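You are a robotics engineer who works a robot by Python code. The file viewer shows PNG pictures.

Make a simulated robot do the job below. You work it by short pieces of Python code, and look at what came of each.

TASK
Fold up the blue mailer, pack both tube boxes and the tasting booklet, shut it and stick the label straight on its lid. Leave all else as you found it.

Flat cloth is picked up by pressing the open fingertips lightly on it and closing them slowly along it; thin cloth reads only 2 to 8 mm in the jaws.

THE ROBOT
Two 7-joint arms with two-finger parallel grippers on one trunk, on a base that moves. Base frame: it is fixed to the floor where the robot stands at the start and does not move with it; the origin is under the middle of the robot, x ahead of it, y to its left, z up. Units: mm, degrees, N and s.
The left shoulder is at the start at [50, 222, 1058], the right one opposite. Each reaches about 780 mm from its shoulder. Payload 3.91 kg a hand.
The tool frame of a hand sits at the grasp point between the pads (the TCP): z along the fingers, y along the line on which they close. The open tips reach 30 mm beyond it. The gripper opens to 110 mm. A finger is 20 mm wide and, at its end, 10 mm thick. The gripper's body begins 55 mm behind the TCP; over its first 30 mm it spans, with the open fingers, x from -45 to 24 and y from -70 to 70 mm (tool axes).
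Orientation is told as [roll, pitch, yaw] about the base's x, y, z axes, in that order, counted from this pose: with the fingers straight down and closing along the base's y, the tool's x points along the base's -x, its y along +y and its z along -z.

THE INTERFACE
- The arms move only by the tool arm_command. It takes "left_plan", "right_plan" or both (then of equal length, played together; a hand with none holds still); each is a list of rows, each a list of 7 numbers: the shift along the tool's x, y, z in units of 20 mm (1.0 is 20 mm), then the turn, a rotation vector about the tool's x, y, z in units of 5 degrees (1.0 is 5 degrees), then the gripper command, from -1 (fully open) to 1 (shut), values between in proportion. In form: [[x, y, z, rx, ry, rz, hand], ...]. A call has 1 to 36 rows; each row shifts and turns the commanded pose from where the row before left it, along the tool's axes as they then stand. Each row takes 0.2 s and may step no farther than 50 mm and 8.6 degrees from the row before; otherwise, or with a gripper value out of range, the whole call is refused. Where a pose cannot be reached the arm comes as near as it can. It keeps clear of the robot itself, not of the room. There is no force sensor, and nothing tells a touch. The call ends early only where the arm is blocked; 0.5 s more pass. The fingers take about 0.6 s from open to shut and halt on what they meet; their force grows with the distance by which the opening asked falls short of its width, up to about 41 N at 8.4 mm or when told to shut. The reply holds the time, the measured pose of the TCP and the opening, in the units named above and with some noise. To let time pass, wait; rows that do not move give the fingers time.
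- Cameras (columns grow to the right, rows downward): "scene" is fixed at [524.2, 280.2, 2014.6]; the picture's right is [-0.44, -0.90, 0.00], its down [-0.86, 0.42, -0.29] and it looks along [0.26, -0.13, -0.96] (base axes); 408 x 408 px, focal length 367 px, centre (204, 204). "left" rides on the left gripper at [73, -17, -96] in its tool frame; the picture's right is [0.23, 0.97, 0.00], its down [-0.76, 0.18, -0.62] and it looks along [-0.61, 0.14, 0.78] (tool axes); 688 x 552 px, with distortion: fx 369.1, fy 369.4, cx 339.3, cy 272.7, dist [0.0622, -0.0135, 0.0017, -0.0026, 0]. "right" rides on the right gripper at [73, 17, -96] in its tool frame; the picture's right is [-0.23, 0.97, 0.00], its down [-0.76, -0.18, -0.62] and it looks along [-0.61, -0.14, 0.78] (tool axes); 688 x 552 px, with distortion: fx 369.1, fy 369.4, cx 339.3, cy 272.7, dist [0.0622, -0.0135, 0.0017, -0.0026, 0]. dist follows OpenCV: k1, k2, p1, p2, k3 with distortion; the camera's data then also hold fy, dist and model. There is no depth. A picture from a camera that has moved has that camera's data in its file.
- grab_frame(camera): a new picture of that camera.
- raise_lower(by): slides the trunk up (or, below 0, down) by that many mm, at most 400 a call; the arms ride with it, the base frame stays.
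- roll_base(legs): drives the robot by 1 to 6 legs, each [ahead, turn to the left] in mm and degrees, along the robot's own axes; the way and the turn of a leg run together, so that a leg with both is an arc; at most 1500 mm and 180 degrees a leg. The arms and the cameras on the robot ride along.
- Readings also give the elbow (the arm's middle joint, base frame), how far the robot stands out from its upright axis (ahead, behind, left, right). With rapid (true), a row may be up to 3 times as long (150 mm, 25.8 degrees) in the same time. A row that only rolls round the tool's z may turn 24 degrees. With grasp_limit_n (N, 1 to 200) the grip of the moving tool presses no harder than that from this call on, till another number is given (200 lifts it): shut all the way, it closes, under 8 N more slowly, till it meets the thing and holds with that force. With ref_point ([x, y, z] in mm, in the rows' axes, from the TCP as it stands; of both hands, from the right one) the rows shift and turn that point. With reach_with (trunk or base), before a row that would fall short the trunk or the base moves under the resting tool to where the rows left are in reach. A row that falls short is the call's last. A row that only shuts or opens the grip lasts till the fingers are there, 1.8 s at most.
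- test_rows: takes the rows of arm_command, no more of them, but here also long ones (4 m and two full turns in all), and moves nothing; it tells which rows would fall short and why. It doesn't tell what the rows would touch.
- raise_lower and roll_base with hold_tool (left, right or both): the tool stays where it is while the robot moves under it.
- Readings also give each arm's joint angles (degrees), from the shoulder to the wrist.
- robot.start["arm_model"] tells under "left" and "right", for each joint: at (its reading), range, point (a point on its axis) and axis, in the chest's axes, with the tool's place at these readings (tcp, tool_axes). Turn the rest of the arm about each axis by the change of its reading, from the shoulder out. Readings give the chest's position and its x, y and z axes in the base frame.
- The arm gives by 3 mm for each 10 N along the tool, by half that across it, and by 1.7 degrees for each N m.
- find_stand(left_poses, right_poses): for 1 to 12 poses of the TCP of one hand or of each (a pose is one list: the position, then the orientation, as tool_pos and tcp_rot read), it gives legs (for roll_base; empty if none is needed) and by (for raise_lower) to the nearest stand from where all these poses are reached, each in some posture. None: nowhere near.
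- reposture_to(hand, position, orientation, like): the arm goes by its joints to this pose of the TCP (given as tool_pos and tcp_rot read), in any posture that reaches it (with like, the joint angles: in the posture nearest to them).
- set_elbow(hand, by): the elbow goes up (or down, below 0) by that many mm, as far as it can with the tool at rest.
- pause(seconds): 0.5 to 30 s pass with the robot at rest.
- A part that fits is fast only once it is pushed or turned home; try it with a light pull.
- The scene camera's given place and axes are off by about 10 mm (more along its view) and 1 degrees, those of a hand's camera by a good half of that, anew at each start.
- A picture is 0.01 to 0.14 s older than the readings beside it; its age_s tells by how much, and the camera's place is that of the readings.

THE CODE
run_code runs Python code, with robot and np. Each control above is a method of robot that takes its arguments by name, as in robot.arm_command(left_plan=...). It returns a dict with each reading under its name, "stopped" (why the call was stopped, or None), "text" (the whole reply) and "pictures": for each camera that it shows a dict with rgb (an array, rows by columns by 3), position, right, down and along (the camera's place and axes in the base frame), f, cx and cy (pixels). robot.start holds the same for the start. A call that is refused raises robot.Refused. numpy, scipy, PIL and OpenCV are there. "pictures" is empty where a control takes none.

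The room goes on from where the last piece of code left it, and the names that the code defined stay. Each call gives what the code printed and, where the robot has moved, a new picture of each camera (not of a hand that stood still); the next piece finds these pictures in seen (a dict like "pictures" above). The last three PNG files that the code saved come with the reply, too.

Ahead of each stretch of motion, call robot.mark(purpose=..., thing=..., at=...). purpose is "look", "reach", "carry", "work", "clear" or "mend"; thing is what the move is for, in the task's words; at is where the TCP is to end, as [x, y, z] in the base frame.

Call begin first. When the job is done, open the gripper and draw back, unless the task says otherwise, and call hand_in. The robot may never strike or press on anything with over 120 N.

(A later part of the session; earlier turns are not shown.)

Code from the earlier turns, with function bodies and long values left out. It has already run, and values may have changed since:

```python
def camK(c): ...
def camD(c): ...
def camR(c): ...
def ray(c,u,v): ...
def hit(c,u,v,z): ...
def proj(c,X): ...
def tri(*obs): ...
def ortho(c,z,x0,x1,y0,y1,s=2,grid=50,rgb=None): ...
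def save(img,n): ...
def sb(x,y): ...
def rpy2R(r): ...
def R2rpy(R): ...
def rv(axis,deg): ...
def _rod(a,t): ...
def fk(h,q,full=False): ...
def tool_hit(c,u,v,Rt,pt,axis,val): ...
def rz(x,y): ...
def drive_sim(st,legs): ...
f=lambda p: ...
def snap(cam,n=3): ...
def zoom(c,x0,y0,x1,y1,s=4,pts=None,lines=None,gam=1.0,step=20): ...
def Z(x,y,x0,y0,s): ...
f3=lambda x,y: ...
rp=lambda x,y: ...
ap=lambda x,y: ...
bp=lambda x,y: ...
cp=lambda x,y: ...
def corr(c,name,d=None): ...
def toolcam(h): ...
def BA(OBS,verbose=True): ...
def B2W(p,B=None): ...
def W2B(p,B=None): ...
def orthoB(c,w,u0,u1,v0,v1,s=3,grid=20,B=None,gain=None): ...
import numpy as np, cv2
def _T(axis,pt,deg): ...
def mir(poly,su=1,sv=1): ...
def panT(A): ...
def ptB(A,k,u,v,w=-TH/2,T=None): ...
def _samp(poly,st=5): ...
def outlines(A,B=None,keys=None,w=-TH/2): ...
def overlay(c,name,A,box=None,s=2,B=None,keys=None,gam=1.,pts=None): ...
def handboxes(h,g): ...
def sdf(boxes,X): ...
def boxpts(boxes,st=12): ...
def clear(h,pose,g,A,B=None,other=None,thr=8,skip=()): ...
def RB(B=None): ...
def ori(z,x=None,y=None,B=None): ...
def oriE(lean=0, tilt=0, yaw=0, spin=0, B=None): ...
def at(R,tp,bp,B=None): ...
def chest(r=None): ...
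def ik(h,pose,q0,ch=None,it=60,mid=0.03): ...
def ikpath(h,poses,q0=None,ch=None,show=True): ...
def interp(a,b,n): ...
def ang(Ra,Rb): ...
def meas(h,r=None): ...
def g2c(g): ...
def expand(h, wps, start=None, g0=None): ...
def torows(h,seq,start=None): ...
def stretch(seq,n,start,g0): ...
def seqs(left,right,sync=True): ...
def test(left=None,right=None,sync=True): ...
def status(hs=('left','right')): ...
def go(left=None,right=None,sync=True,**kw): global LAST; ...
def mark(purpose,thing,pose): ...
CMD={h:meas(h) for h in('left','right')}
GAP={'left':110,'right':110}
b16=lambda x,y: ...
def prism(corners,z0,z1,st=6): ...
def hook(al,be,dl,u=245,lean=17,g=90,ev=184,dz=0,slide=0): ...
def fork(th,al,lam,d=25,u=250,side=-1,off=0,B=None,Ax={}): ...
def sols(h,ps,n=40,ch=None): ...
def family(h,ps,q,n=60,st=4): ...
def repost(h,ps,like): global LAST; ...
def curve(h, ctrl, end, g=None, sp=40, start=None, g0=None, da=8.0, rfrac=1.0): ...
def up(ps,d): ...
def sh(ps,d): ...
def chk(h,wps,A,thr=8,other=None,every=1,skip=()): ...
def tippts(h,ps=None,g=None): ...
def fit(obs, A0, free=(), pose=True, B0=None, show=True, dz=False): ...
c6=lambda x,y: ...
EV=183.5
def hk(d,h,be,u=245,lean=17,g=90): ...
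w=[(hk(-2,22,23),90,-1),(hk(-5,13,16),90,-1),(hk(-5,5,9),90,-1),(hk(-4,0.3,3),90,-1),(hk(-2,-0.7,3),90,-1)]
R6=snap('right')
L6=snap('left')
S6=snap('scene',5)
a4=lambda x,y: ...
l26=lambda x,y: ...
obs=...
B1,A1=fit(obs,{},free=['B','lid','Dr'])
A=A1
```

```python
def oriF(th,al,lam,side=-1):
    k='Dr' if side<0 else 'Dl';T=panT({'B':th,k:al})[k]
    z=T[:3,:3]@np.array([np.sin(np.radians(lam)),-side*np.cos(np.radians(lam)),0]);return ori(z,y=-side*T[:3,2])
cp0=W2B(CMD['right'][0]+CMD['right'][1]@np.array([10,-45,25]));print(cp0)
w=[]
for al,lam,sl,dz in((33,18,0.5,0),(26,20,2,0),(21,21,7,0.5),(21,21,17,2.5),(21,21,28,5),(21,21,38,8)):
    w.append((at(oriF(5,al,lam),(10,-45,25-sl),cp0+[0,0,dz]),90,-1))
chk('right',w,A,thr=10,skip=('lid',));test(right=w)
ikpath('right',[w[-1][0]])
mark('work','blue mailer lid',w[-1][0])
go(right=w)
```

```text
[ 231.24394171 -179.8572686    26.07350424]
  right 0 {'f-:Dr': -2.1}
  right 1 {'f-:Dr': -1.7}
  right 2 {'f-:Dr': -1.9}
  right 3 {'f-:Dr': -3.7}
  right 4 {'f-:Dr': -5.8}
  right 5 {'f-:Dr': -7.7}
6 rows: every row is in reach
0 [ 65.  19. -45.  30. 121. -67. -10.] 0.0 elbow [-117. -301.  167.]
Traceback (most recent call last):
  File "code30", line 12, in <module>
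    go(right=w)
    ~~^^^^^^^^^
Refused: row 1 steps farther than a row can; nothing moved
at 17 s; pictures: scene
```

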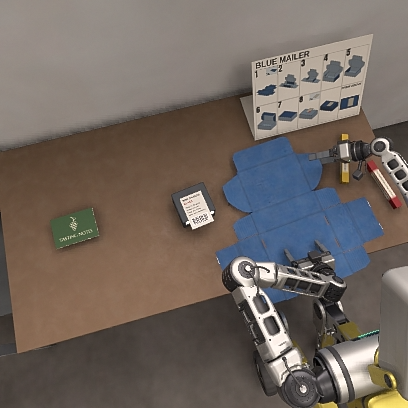

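```python
def expand(h,wps,start=None,g0=None):
    cur=CMD[h] if start is None else start;g=GAP[h] if g0 is None else g0;out=[]
    for w in wps:
        ps,gg,sp=w[0] or cur,w[1],w[2];gg=g if gg is None else gg;da=w[3] if len(w)>3 else 8.
        d=np.linalg.norm(ps[0]-cur[0]);a=ang(cur[1],ps[1])
        n=max(-sp,int(np.ceil(max(d/49.5,a/8.5)))) if sp<0 else max(1,int(np.ceil(max(d/sp,a/da)-1e-6)))
        for i,pp in enumerate(interp(cur,ps,n)): out.append((pp,g+(gg-g)*(i+1)/n))
        cur=ps;g=gg
    return out
print([round(ang(a[0][1],b[0][1]),1) for a,b in zip([(CMD['right'],)]+w[:-1],w)])
go(right=w)
R7=snap('right');L7=snap('left');S7=snap('scene',5)
save(overlay(L7,'left',A,(0,120,688,340),2.6,gam=.7),'b.png')
save(overlay(R7,'right',A,(100,0,560,360),3,gam=.8,pts=tippts('right')),'a.png')
save(overlay(S7,'scene',A,(200,125,408,310),6),'c.png')
```

```text
[np.float64(9.5), np.float64(7.3), np.float64(5.1), np.float64(0.0), np.float64(0.0), np.float64(0.0)]
right joints allow a turn about the tool's z of: [190.0, -160.0]
t 19.0 rows 7
right tcpB [ 241.1 -156.    73.5] meas-cmd [-0.7 -0.2 -0.6] rot [-0.  -0.1 -0.1] g 90.2 q [64.9, 19.2, -46.3, 30.4, 121.6, -66.4, -10.0]
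at 19 s; pictures: scene, right, b.png, a.png, c.png
```

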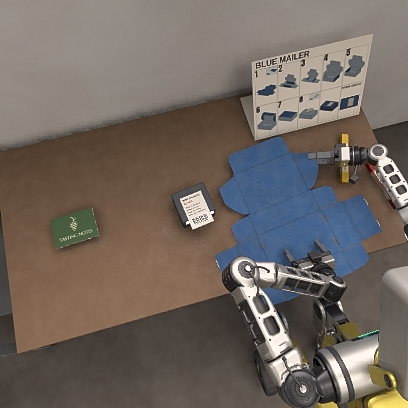

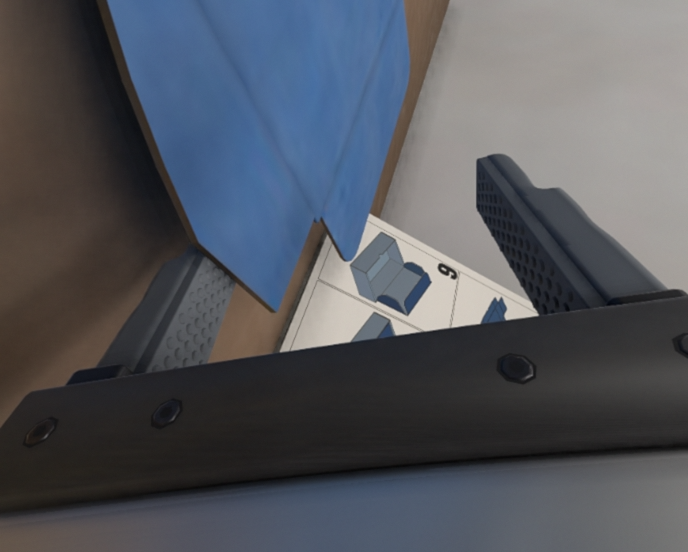

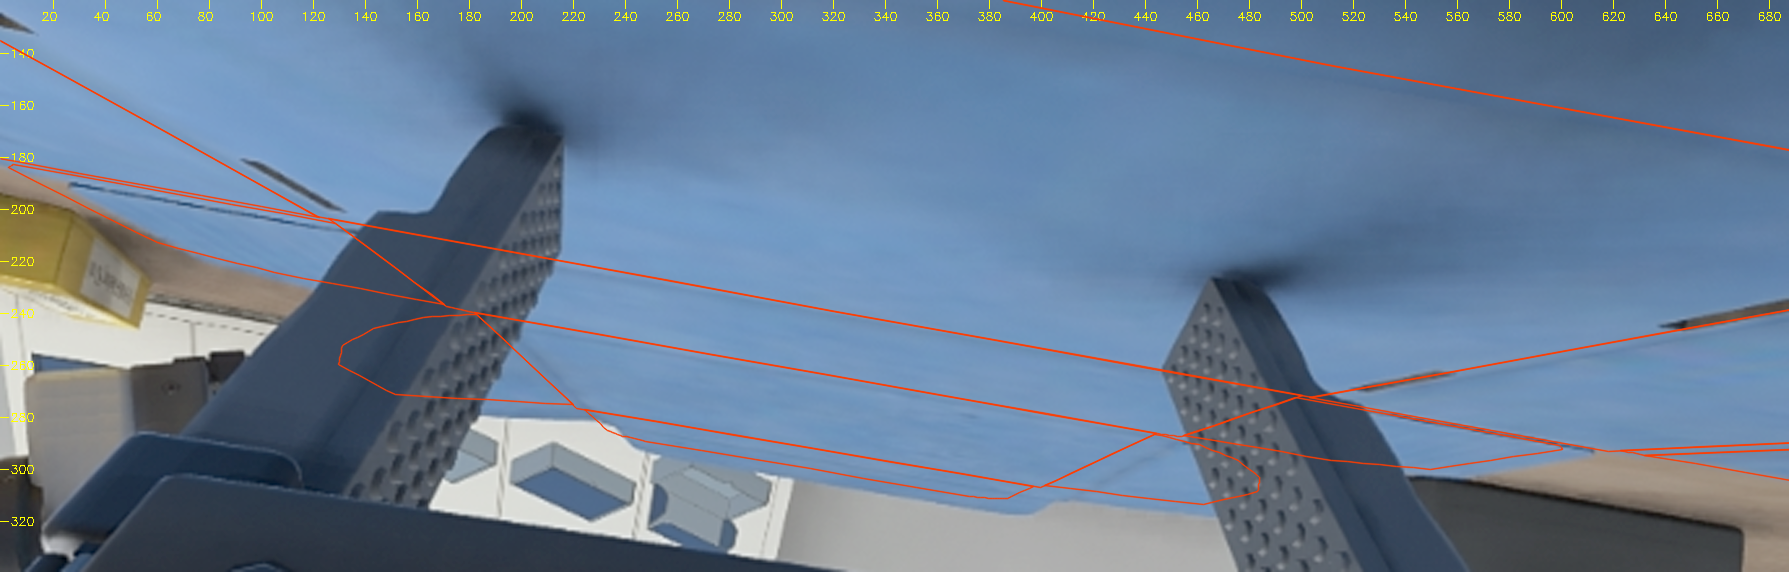

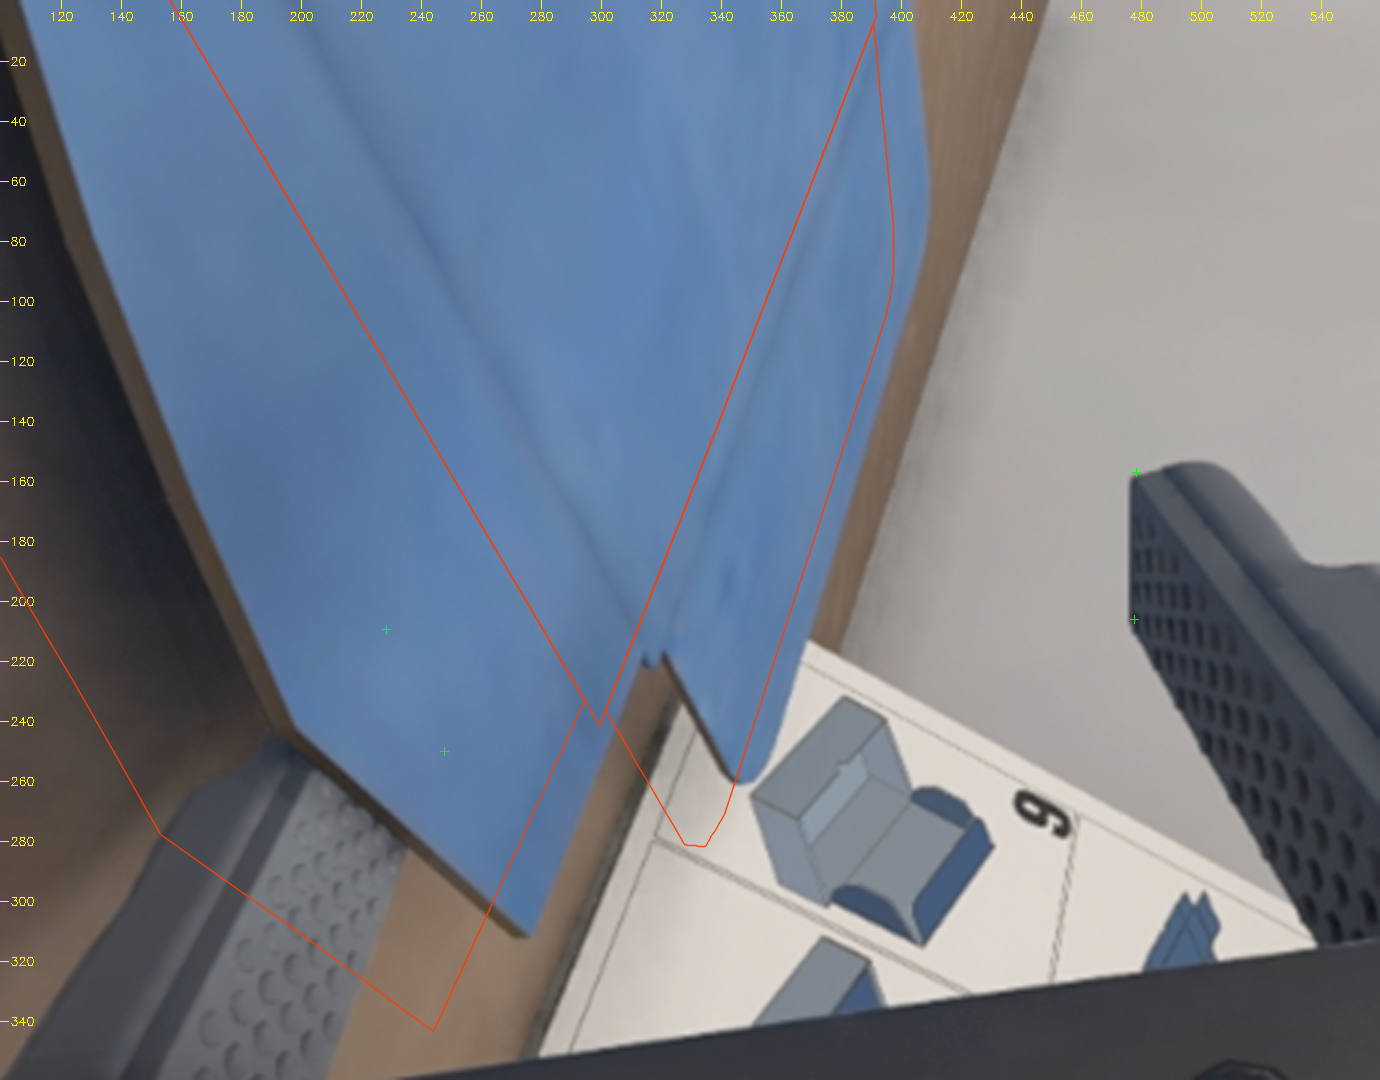

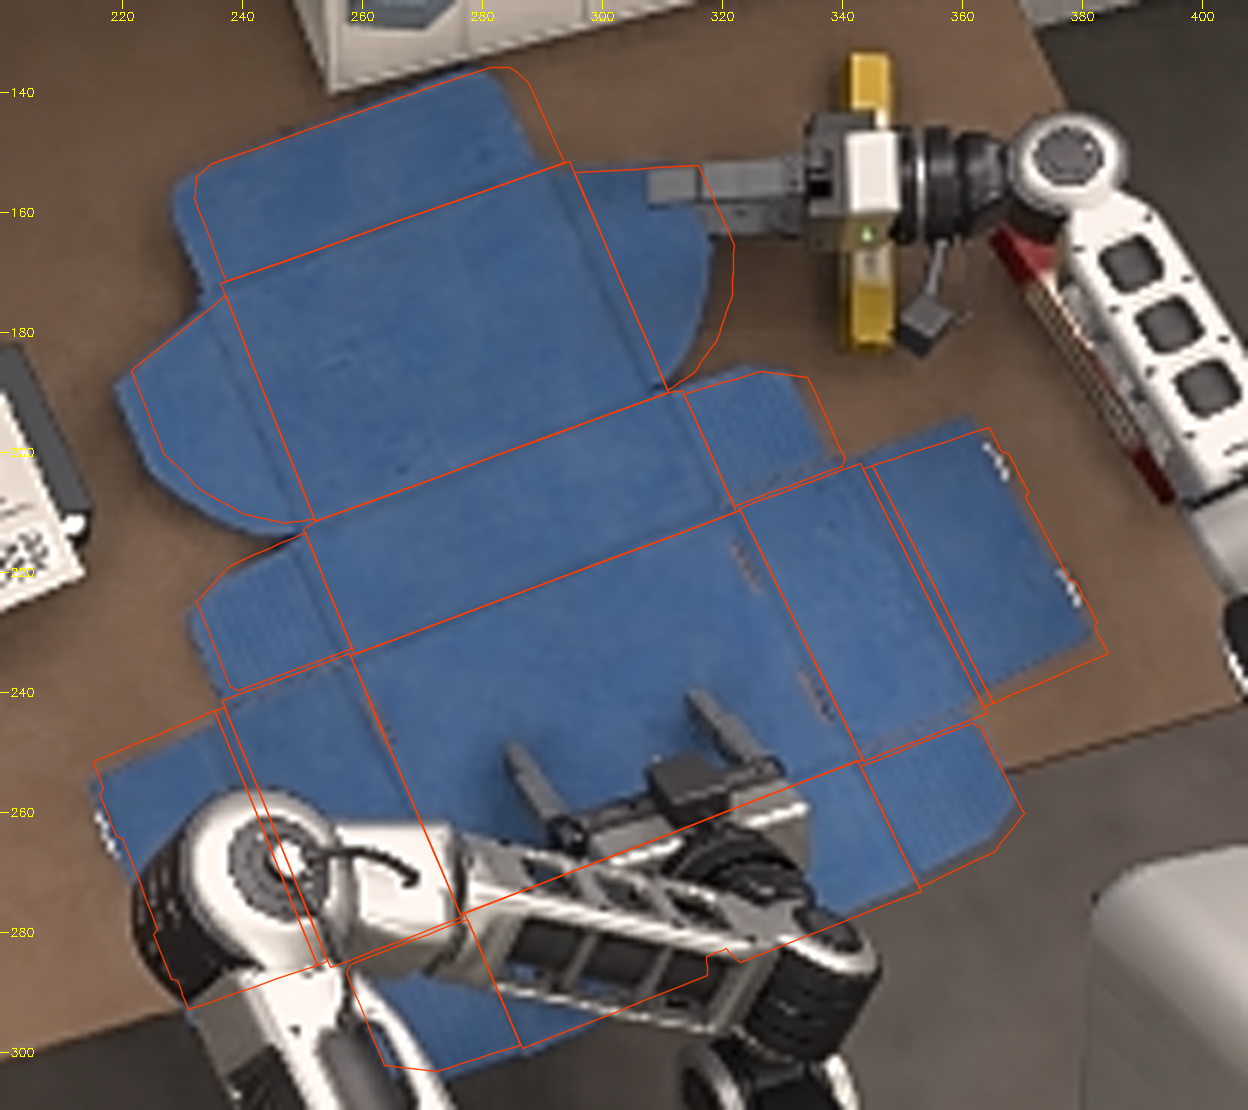

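```python
a3=lambda x,y:Z(x,y,100,0,3)
obs=[('right',R7,'Dr',223.5,-183,a3(297,730)),('right',R7,'Dr',280.6,-183.2,a3(529,935)),('right',R7,'lid',304.6,-115.6,a3(642,655)),('right',R7,'lid',311,-111,a3(666,651)),
 ('left',L7,'base',25.5,-121.2,l26(240,159)),('left',L7,'base',58.2,-116.7,l26(347,211)),('left',L7,'base',-25.3,116.6,l26(1658,326)),('left',L7,'base',25.5,121.2,l26(1456,373)),
 ('scene',S7,'Ir',42,-288.4,c6(995,462)),('scene',S7,'Ir',-42,-288.4,c6(1069,588)),('scene',S7,'Il',42,288.4,c6(106,834)),('scene',S7,'Dl',280.6,183.2,c6(113,388))]
BOX,A=fit(obs,A,free=['B','lid','Dr'])
print(W2B(tippts('right')).round(1),W2B(tippts('left')).round(1),ptB(A,'Dr',245,-183.2))
def sweep(th,al,lam,g,d=30,u=243):
    ps,A_=fork(th,al,lam,d=d,u=u,off=g/2-1);return ps,g,A_
path=[sweep(*a) for a in((13,21,19,84,38),(20,21,16,76,34),(28,20,12,68,31),(36,19,8,60),(44,18,4,54),(52,17,0,50),(60,16,-4,50),(68,15,-8,50),(76,14,-12,50),(84,13,-15,50),(92,12,-18,50),(100,12,-20,50),(108,12,-22,50),(116,12,-23,50),(124,12,-24,50))]
ikpath('right',[CMD['right']]+[p[0] for p in path][::2])
for ps,g,A_ in path: print(A_,clear('right',ps,g,A_,other=(CMD['left'],100),thr=20),clear('left',CMD['left'],100,A_,thr=20,skip=('base','F')))
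test(right=[(p[0],p[1],-1) for p in path])
```

```text
box [ 600.64 -114.5   782.     -2.1 ] shift in box frame [1.8 3.6 0. ] {'B': 5.9, 'lid': 1.8, 'Dr': 11.3} res [0.8 3.  0.5 1.7 0.5 2.1 1.3 3.6 2.4 2.4 0.9 0.3]
[[ 233.4 -124.4  104.4]
 [ 239.5 -157.1   20.6]
 [ 250.4 -131.5  108.4]
 [ 256.4 -164.2   24.6]] [[-16.2  55.5   1.7]
 [-28.7 -43.6   1.8]
 [ -3.2  53.9  15.2]
 [-15.7 -45.2  15.3]] [ 242.02676949 -181.87925715   31.94721601]
0 [ 65.  19. -44.  30. 119. -67. -10.] 0.0 elbow [-132. -298.  166.]
1 [ 59.  21. -36.  42. 114. -69. -11.] 0.0 elbow [-147. -310.  146.]
2 [ 56.  22. -29.  49. 111. -73. -20.] 0.0 elbow [-158. -316.  134.]
3 [ 53.  24. -24.  57. 111. -79. -30.] 0.0 elbow [-168. -324.  126.]
4 [ 49.  27. -21.  68. 111. -82. -38.] 0.0 elbow [-187. -340.  116.]
5 [ 44.  33. -19.  82. 110. -82. -46.] 0.0 elbow [-214. -362.  107.]
6 [ 35.  38. -15.  97. 110. -79. -55.] 0.0 elbow [-255. -383.   94.]
7 [ 20.  42.  -7. 112. 107. -72. -67.] 0.0 elbow [-314. -394.   75.]
8 [  2.  40.   3. 121. 105. -66. -86.] 0.0 elbow [-381. -379.   49.]
{'B': 13, 'Dr': 21} {'f-:Dr': -0.0} {'f+:table': -3.0, 'f-:table': -3.0}
{'B': 20, 'Dr': 21} {'f-:Dr': -0.0} {'f+:table': -3.0, 'f-:table': -3.0}
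{'B': 28, 'Dr': 20} {'f-:Dr': -0.0} {'f+:table': -3.0, 'f-:table': -3.0}
{'B': 36, 'Dr': 19} {'f-:Dr': 0.0} {'f+:table': -3.0, 'f-:table': -3.0}
{'B': 44, 'Dr': 18} {'f-:Dr': -0.0} {'f+:table': -3.0, 'f-:table': -3.0}
{'B': 52, 'Dr': 17} {'f-:Dr': -0.0} {'f+:table': -3.0, 'f-:table': -3.0}
{'B': 60, 'Dr': 16} {'f-:Dr': -0.0} {'f+:table': -3.0, 'f-:table': -3.0}
{'B': 68, 'Dr': 15} {'f-:Dr': -0.0} {'f+:table': -3.0, 'f-:table': -3.0}
{'B': 76, 'Dr': 14} {'f-:Dr': -0.0} {'f+:table': -3.0, 'f-:table': -3.0}
{'B': 84, 'Dr': 13} {'f-:Dr': -0.0} {'f+:table': -3.0, 'f-:table': -3.0}
{'B': 92, 'Dr': 12} {'f-:Dr': -0.0} {'f+:table': -3.0, 'f-:table': -3.0}
{'B': 100, 'Dr': 12} {'f-:Dr': -0.0} {'f+:table': -3.0, 'f-:table': -3.0}
{'B': 108, 'Dr': 12} {'f-:Dr': -0.0} {'f+:table': -3.0, 'f-:table': -3.0}
{'B': 116, 'Dr': 12} {'f-:Dr': 0.0} {'f+:table': -3.0, 'f-:table': -3.0}
{'B': 124, 'Dr': 12} {'f-:Dr': -0.0, 'body:Dr': 19.9} {'f+:table': -3.0, 'f-:table': -3.0}
15 rows: every row is in reach
at 19 s; pictures: scene
```

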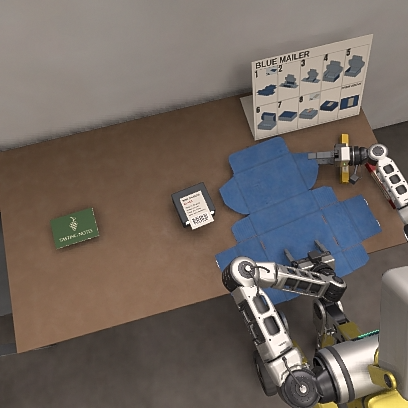

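```python
w=[(p[0],p[1],-1) for p in path[:13]]
HL=up(CMD['left'],-4)
mark('work','blue mailer back wall',w[-1][0])
go(left=[(HL,100,-1)],right=w,sync=False)
R8=snap('right');L8=snap('left');S8=snap('scene',5)
A8={'B':108,'Dr':12}
save(overlay(L8,'left',A8,(0,0,688,400),2.4,gam=.7),'b.png')
save(overlay(R8,'right',A8,(0,0,688,400),2.4,gam=.8,pts=tippts('right')),'a.png')
save(overlay(S8,'scene',A8,(200,125,408,310),6),'c.png')
```

```text
left joints allow a turn about the tool's z of: [150.0, -250.0]
right joints allow a turn about the tool's z of: [270.0, -100.0]
t 21.9 rows 13
left tcpB [-36.9   7.5  29. ] meas-cmd [ 1.4 -0.2  9.7] rot [-0.2 -1.2  0.3] g 99.9 q [84.8, 12.3, -112.0, 125.2, -148.8, 96.8, -60.6]
right tcpB [  -9.8 -166.3  156.3] meas-cmd [-0.9 -0.2  1.6] rot [-0.  -0.4  0. ] g 49.9 q [26.5, 57.7, -23.3, 111.9, 120.9, -56.4, -74.8]
at 22 s; pictures: scene, right, b.png, a.png, c.png
```

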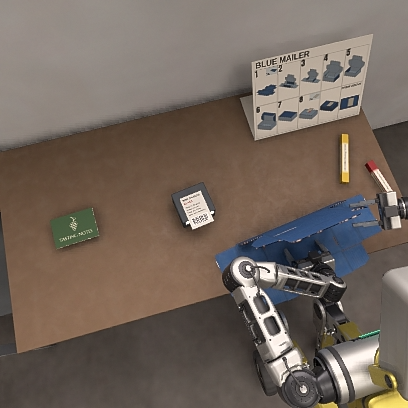

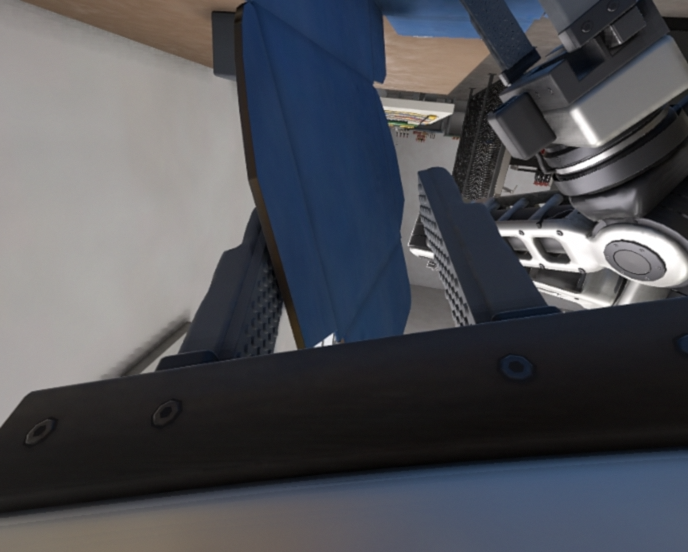

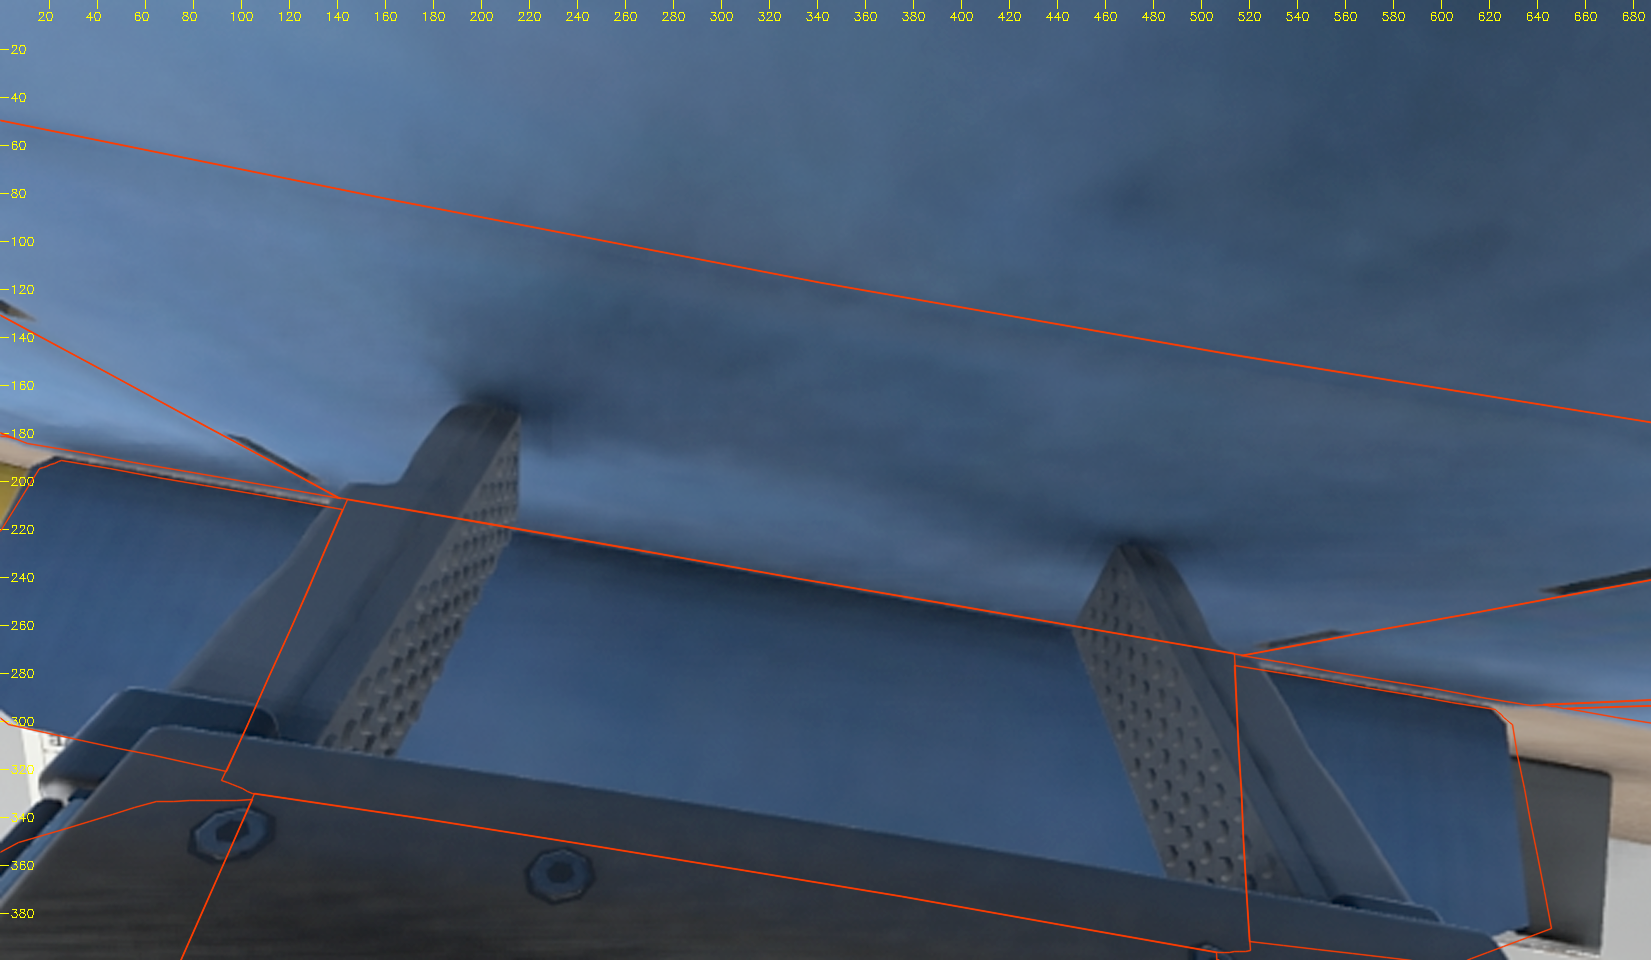

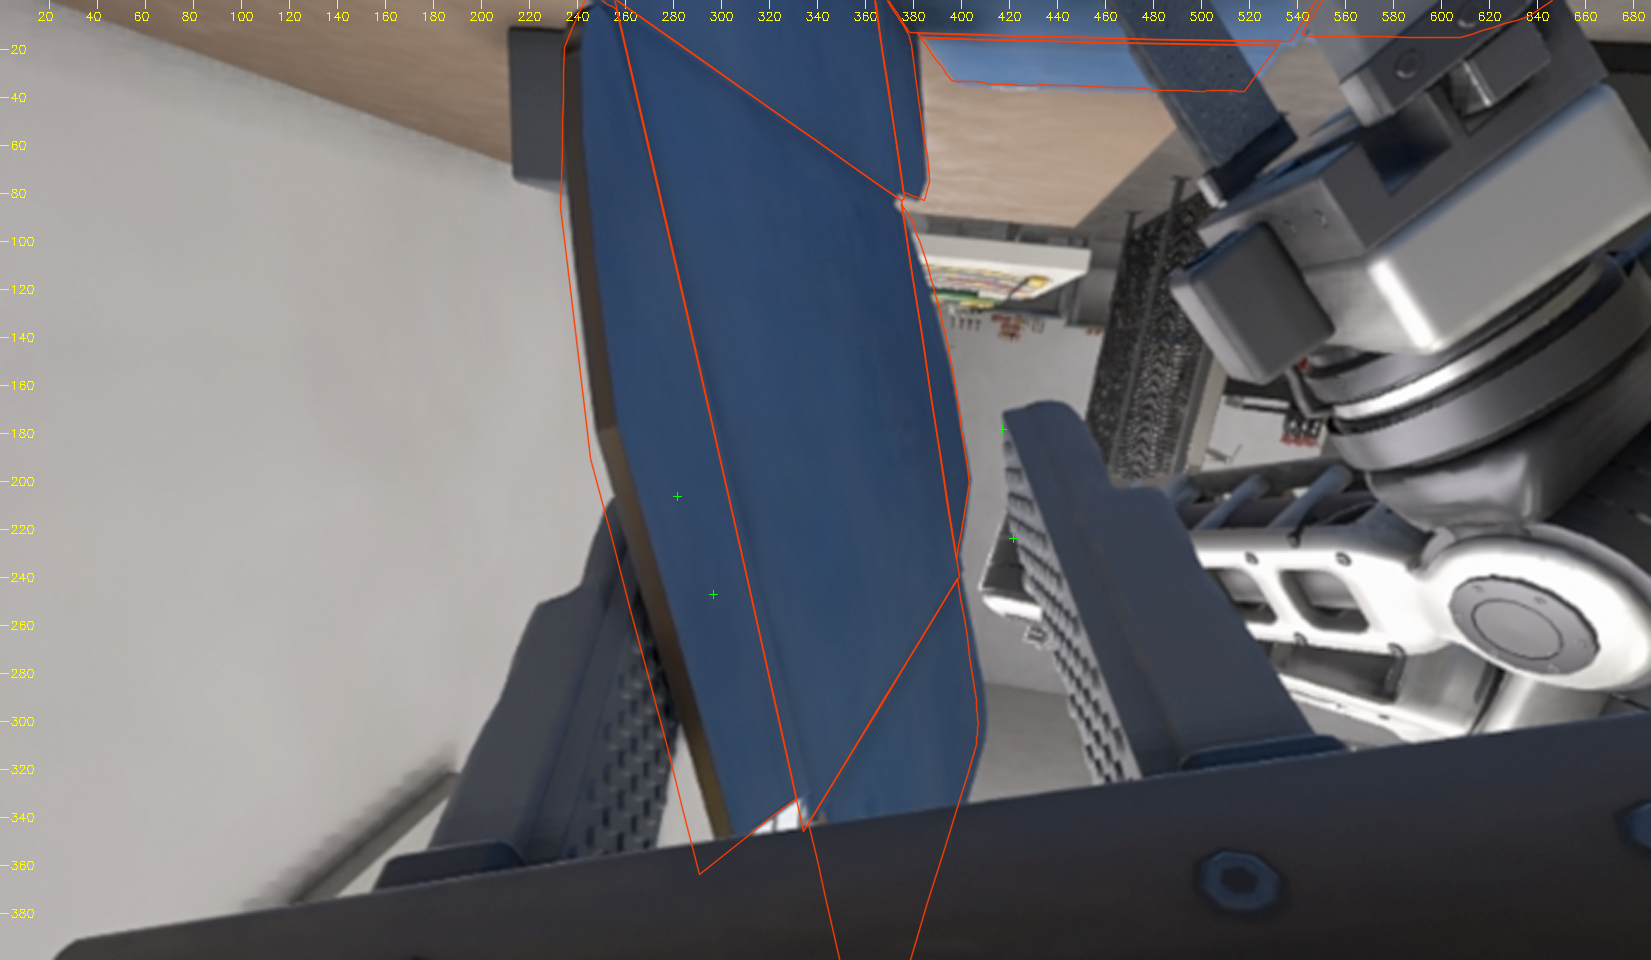

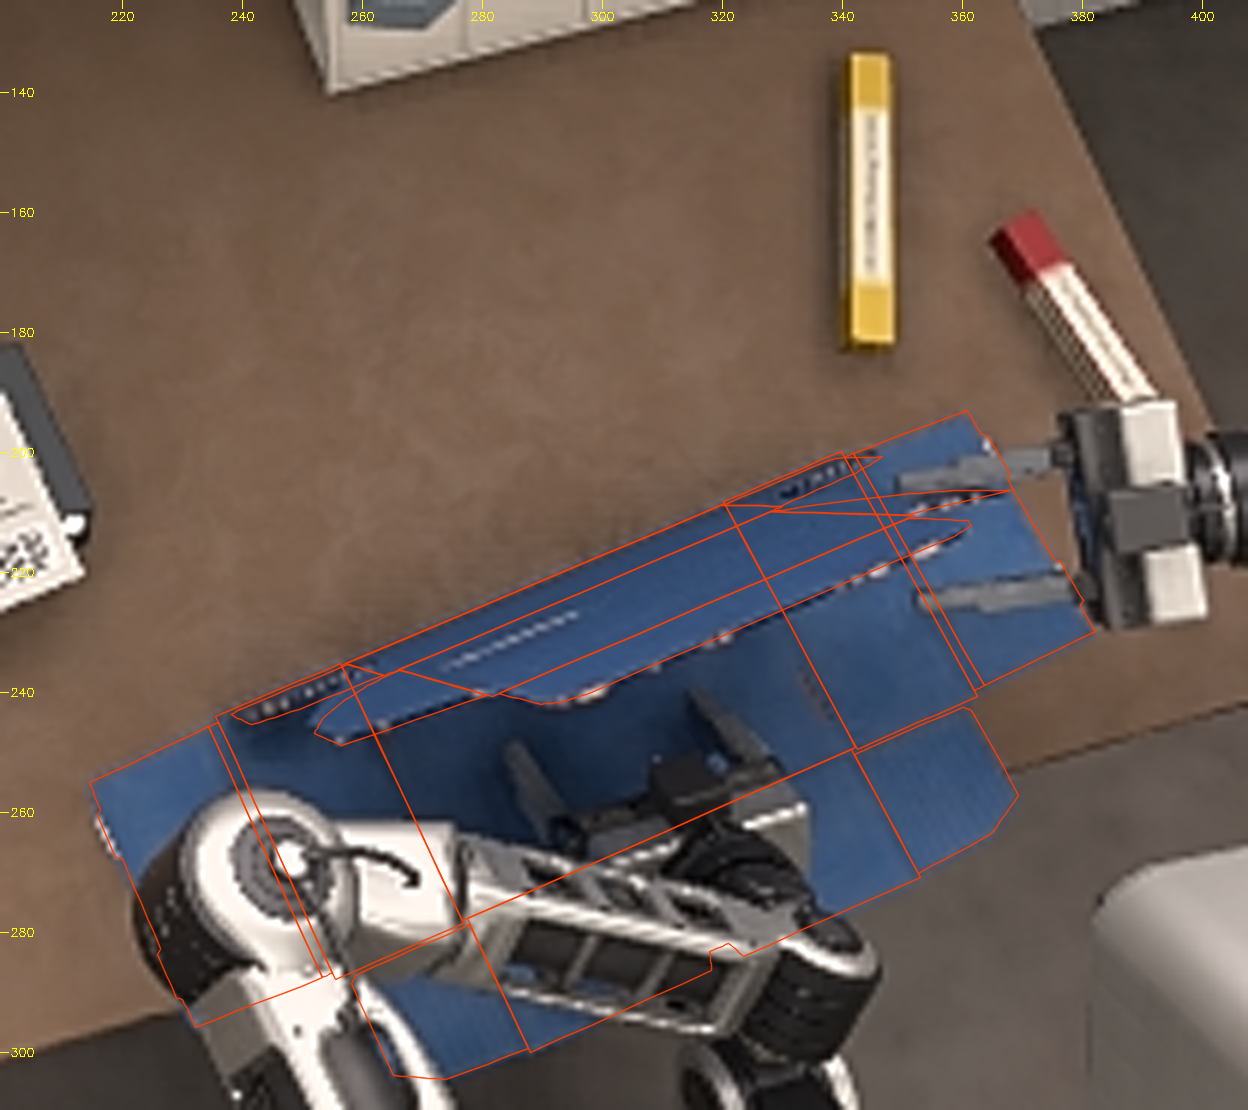

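```python
w=[(p[0],p[1],-1) for p in (sweep(100,12,-20,54),sweep(92,12,-18,58),sweep(85,12,-16,62),sweep(79,12,-14,64))]
mark('work','blue mailer back wall',w[-1][0])
go(right=w)
R9=snap('right');L9=snap('left');S9=snap('scene',5)
A9={'B':85,'Dr':5}
save(overlay(L9,'left',A9,(0,100,688,400),2.4,gam=.7),'b.png')
save(overlay(R9,'right',A9,(0,0,688,400),2.4,gam=.8),'a.png')
save(overlay(S9,'scene',A9,(200,125,408,310),6),'c.png')
```

```text
right joints allow a turn about the tool's z of: [240.0, -120.0]
t 24.1 rows 4
right tcpB [  69.8 -167.4  175.7] meas-cmd [ 0.  -1.5  0.5] rot [-0.   0.   0.3] g 64.3 q [49.5, 43.2, -34.7, 84.5, 123.8, -74.1, -53.0]
at 24 s; pictures: scene, right, b.png, a.png, c.png
```

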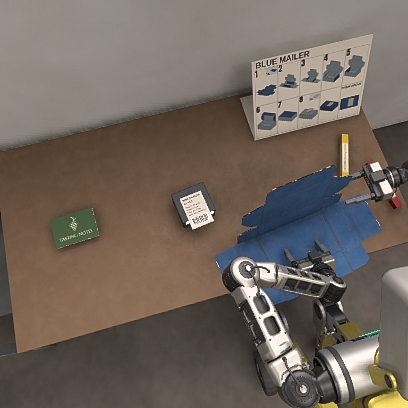

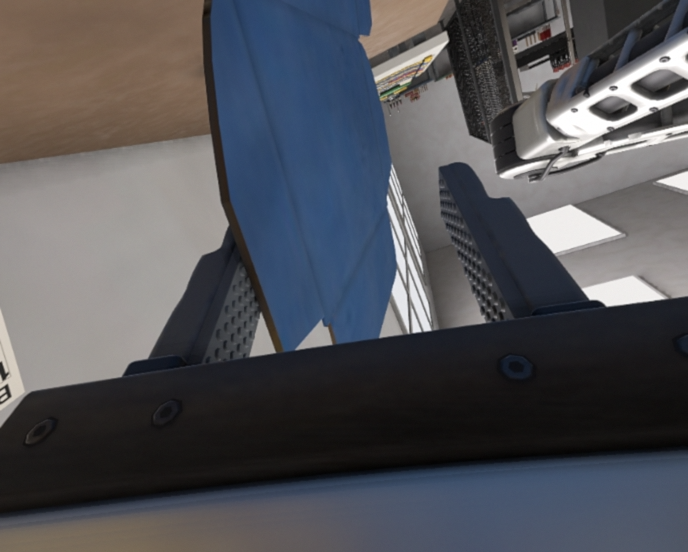

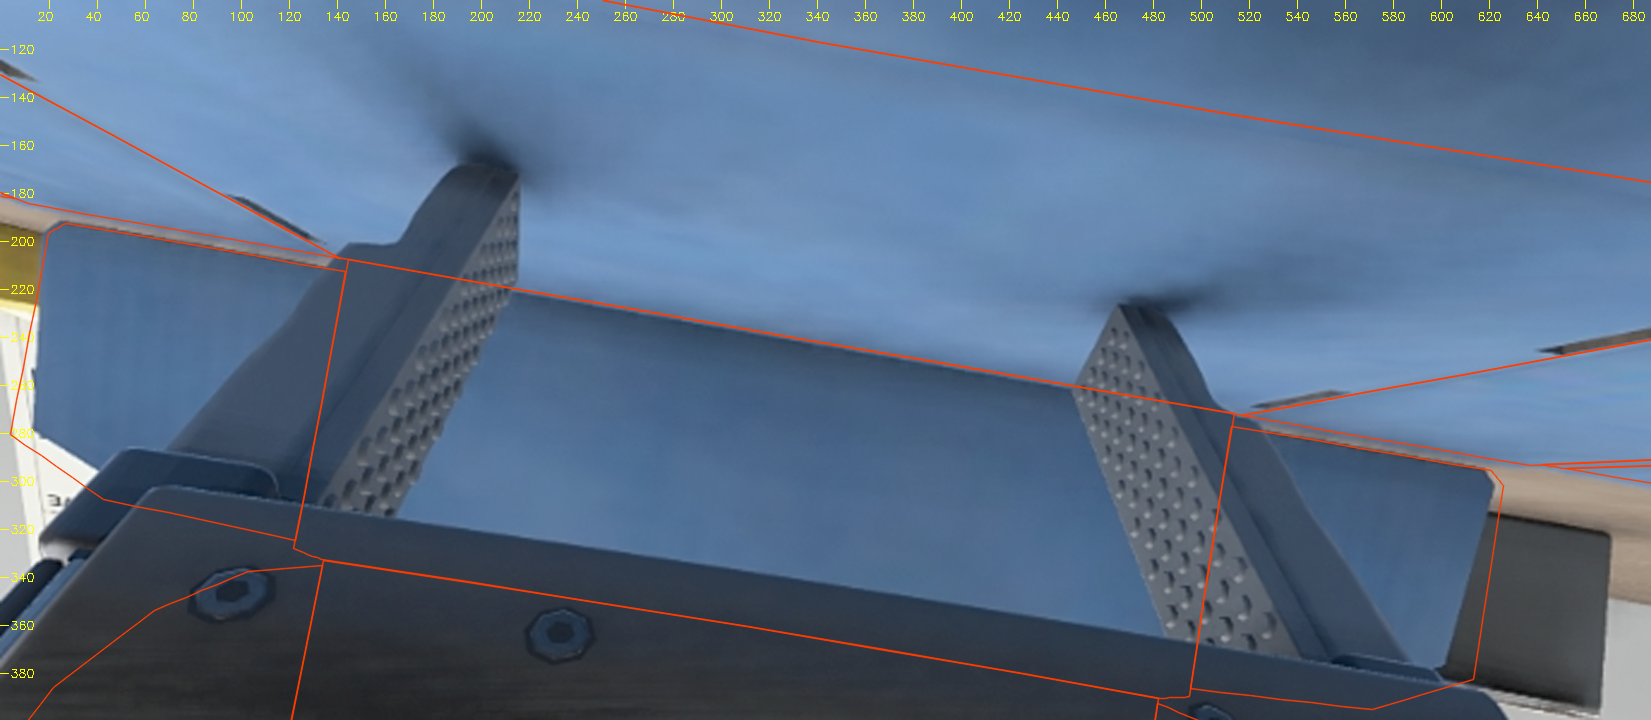

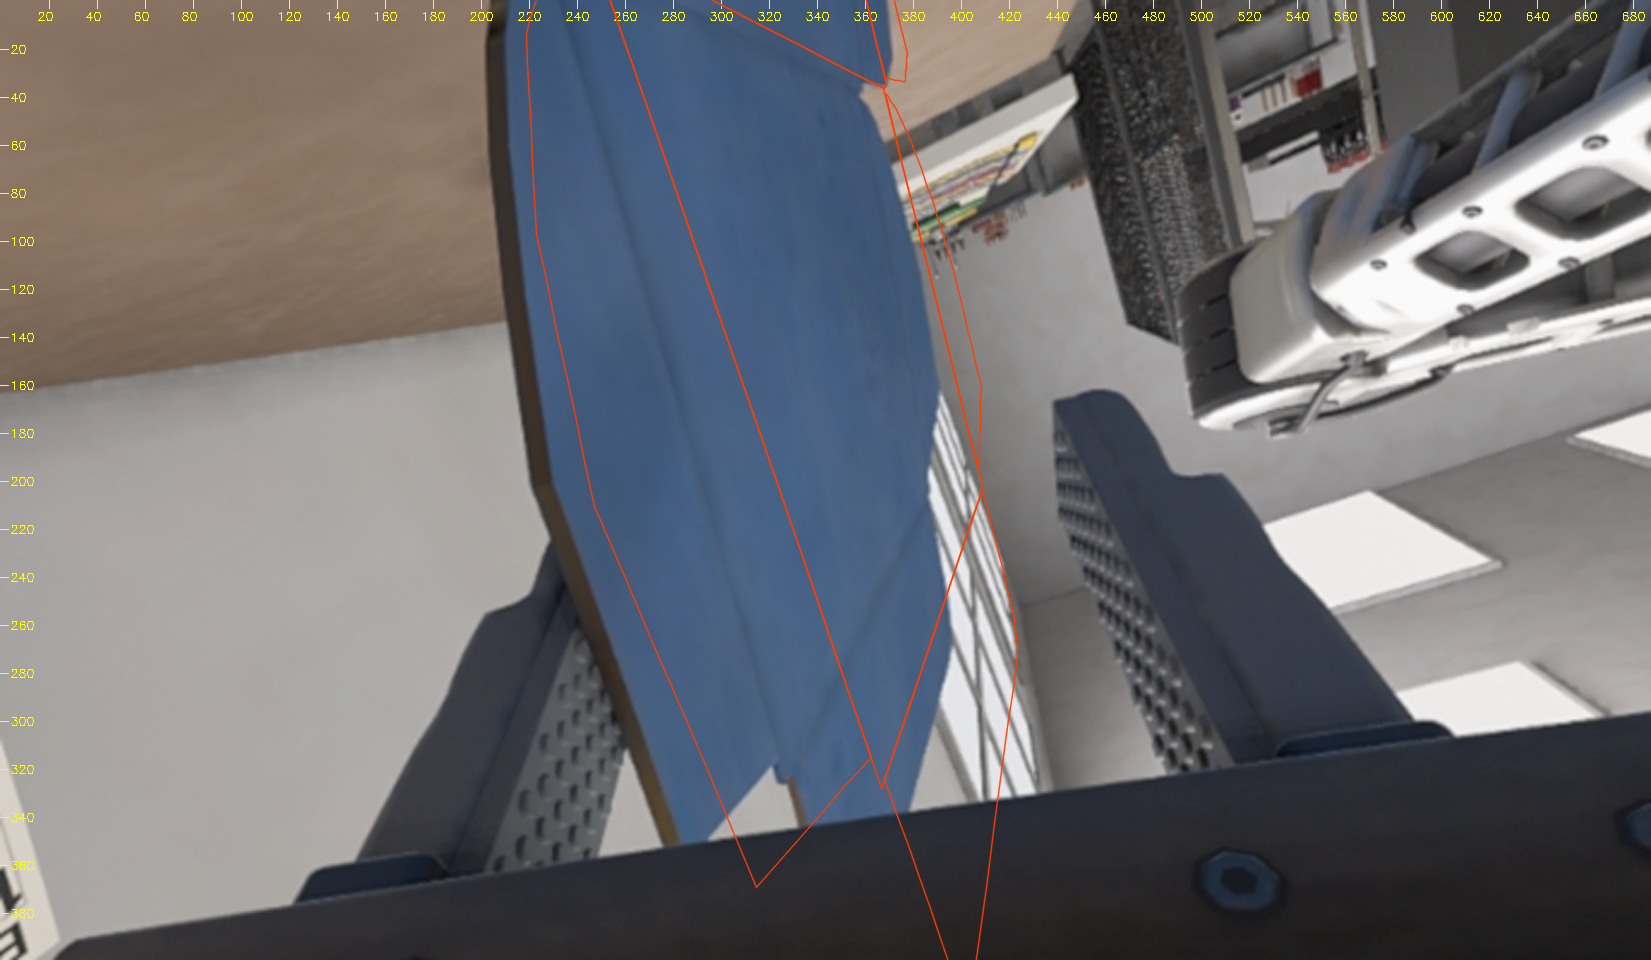

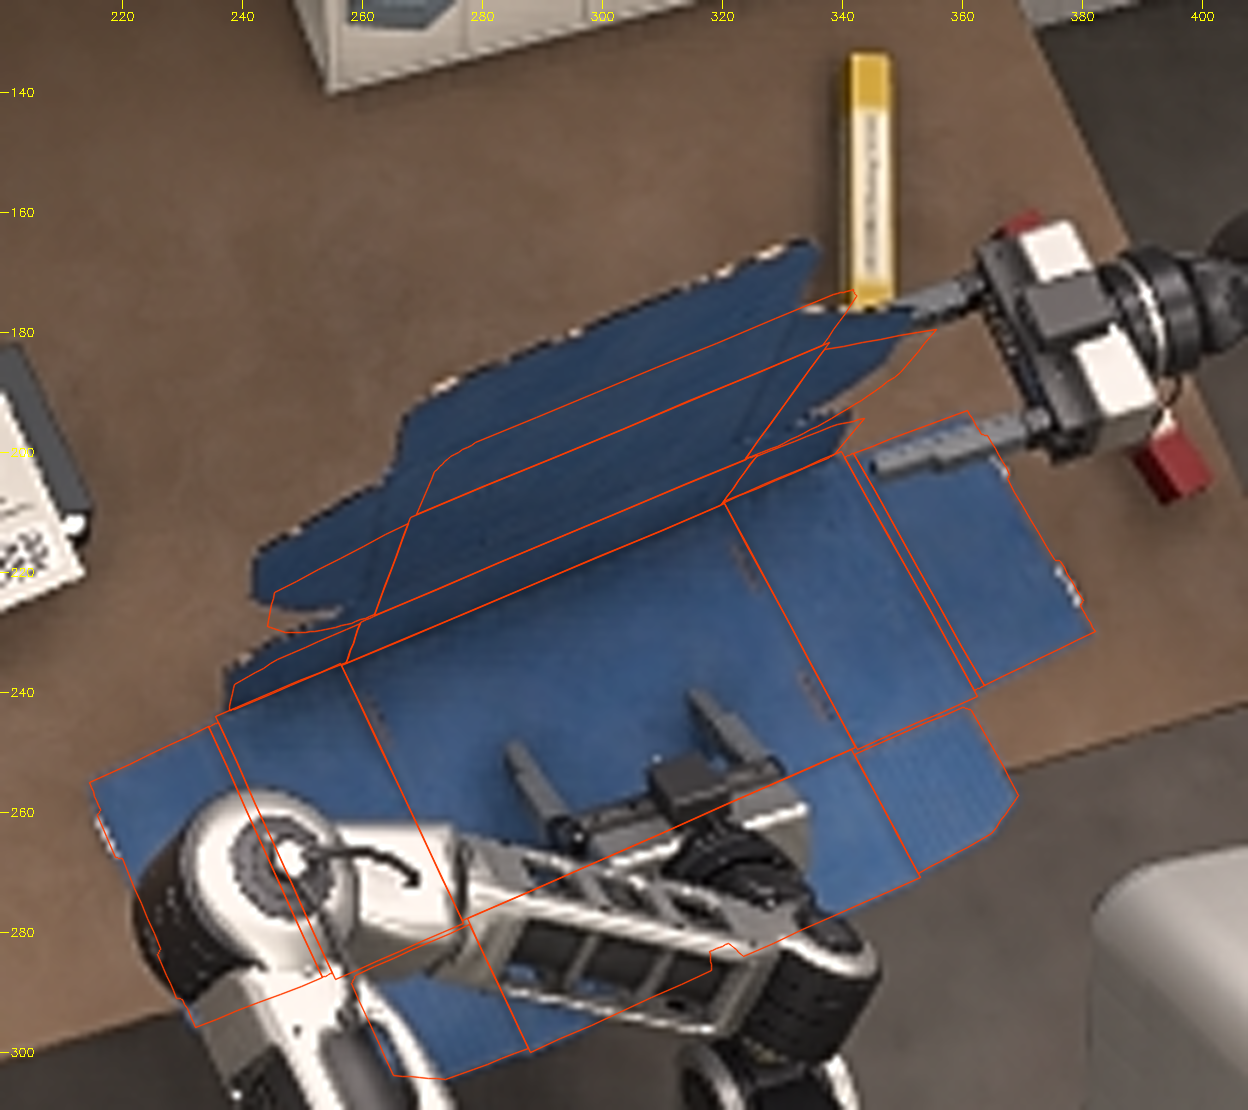

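```python
z24=lambda x,y:Z(x,y,0,0,2.4); l24=lambda x,y:Z(x,y,0,100,2.4)
obs=[('right',R9,'Dr',223.5,-183,z24(553,484)),('right',R9,'lid',304.6,-115.6,z24(773,763)),('right',R9,'lid',311,-111,z24(793,779)),('right',R9,'B',159.1,117.4,z24(860,92)),
 ('left',L9,'EBr',139.1,-197.2,l24(35,430)),('left',L9,'EBl',139.1,197.2,l24(1441,668)),
 ('scene',S9,'Dl',280.6,183.2,c6(253,555)),('scene',S9,'Dr',280.6,-183.2,c6(912,310))]
_,A9=fit(obs,{'B':78},free=['B','lid','Dr'],pose=False)
obs=[('right',R8,'Dr',223.5,-183,z24(617,428)),('right',R8,'lid',304.6,-115.6,z24(803,797)),('right',R8,'B',159.1,117.4,z24(897,203)),('left',L8,'EBl',139.1,197.2,z24(1528,925))]
_,A8=fit(obs,{'B':108},free=['B','lid','Dr'],pose=False)
save(overlay(S9,'scene',A9,(200,125,408,310),6),'c.png')
save(overlay(R9,'right',A9,(150,0,480,400),3,gam=.8),'a.png')
```

```text
box [ 600.64 -114.5   782.     -2.1 ] shift in box frame [0. 0. 0.] {'B': 77.2, 'lid': 3.1, 'Dr': 13.4} res [3.4 1.5 2.4 1.9 0.5 5.1 1.6 2.8]
box [ 600.64 -114.5   782.     -2.1 ] shift in box frame [0. 0. 0.] {'B': 105.4, 'lid': 4.3, 'Dr': 15.9} res [10.2  0.6  0.7  6.9]
at 24 s; pictures: c.png, a.png
```

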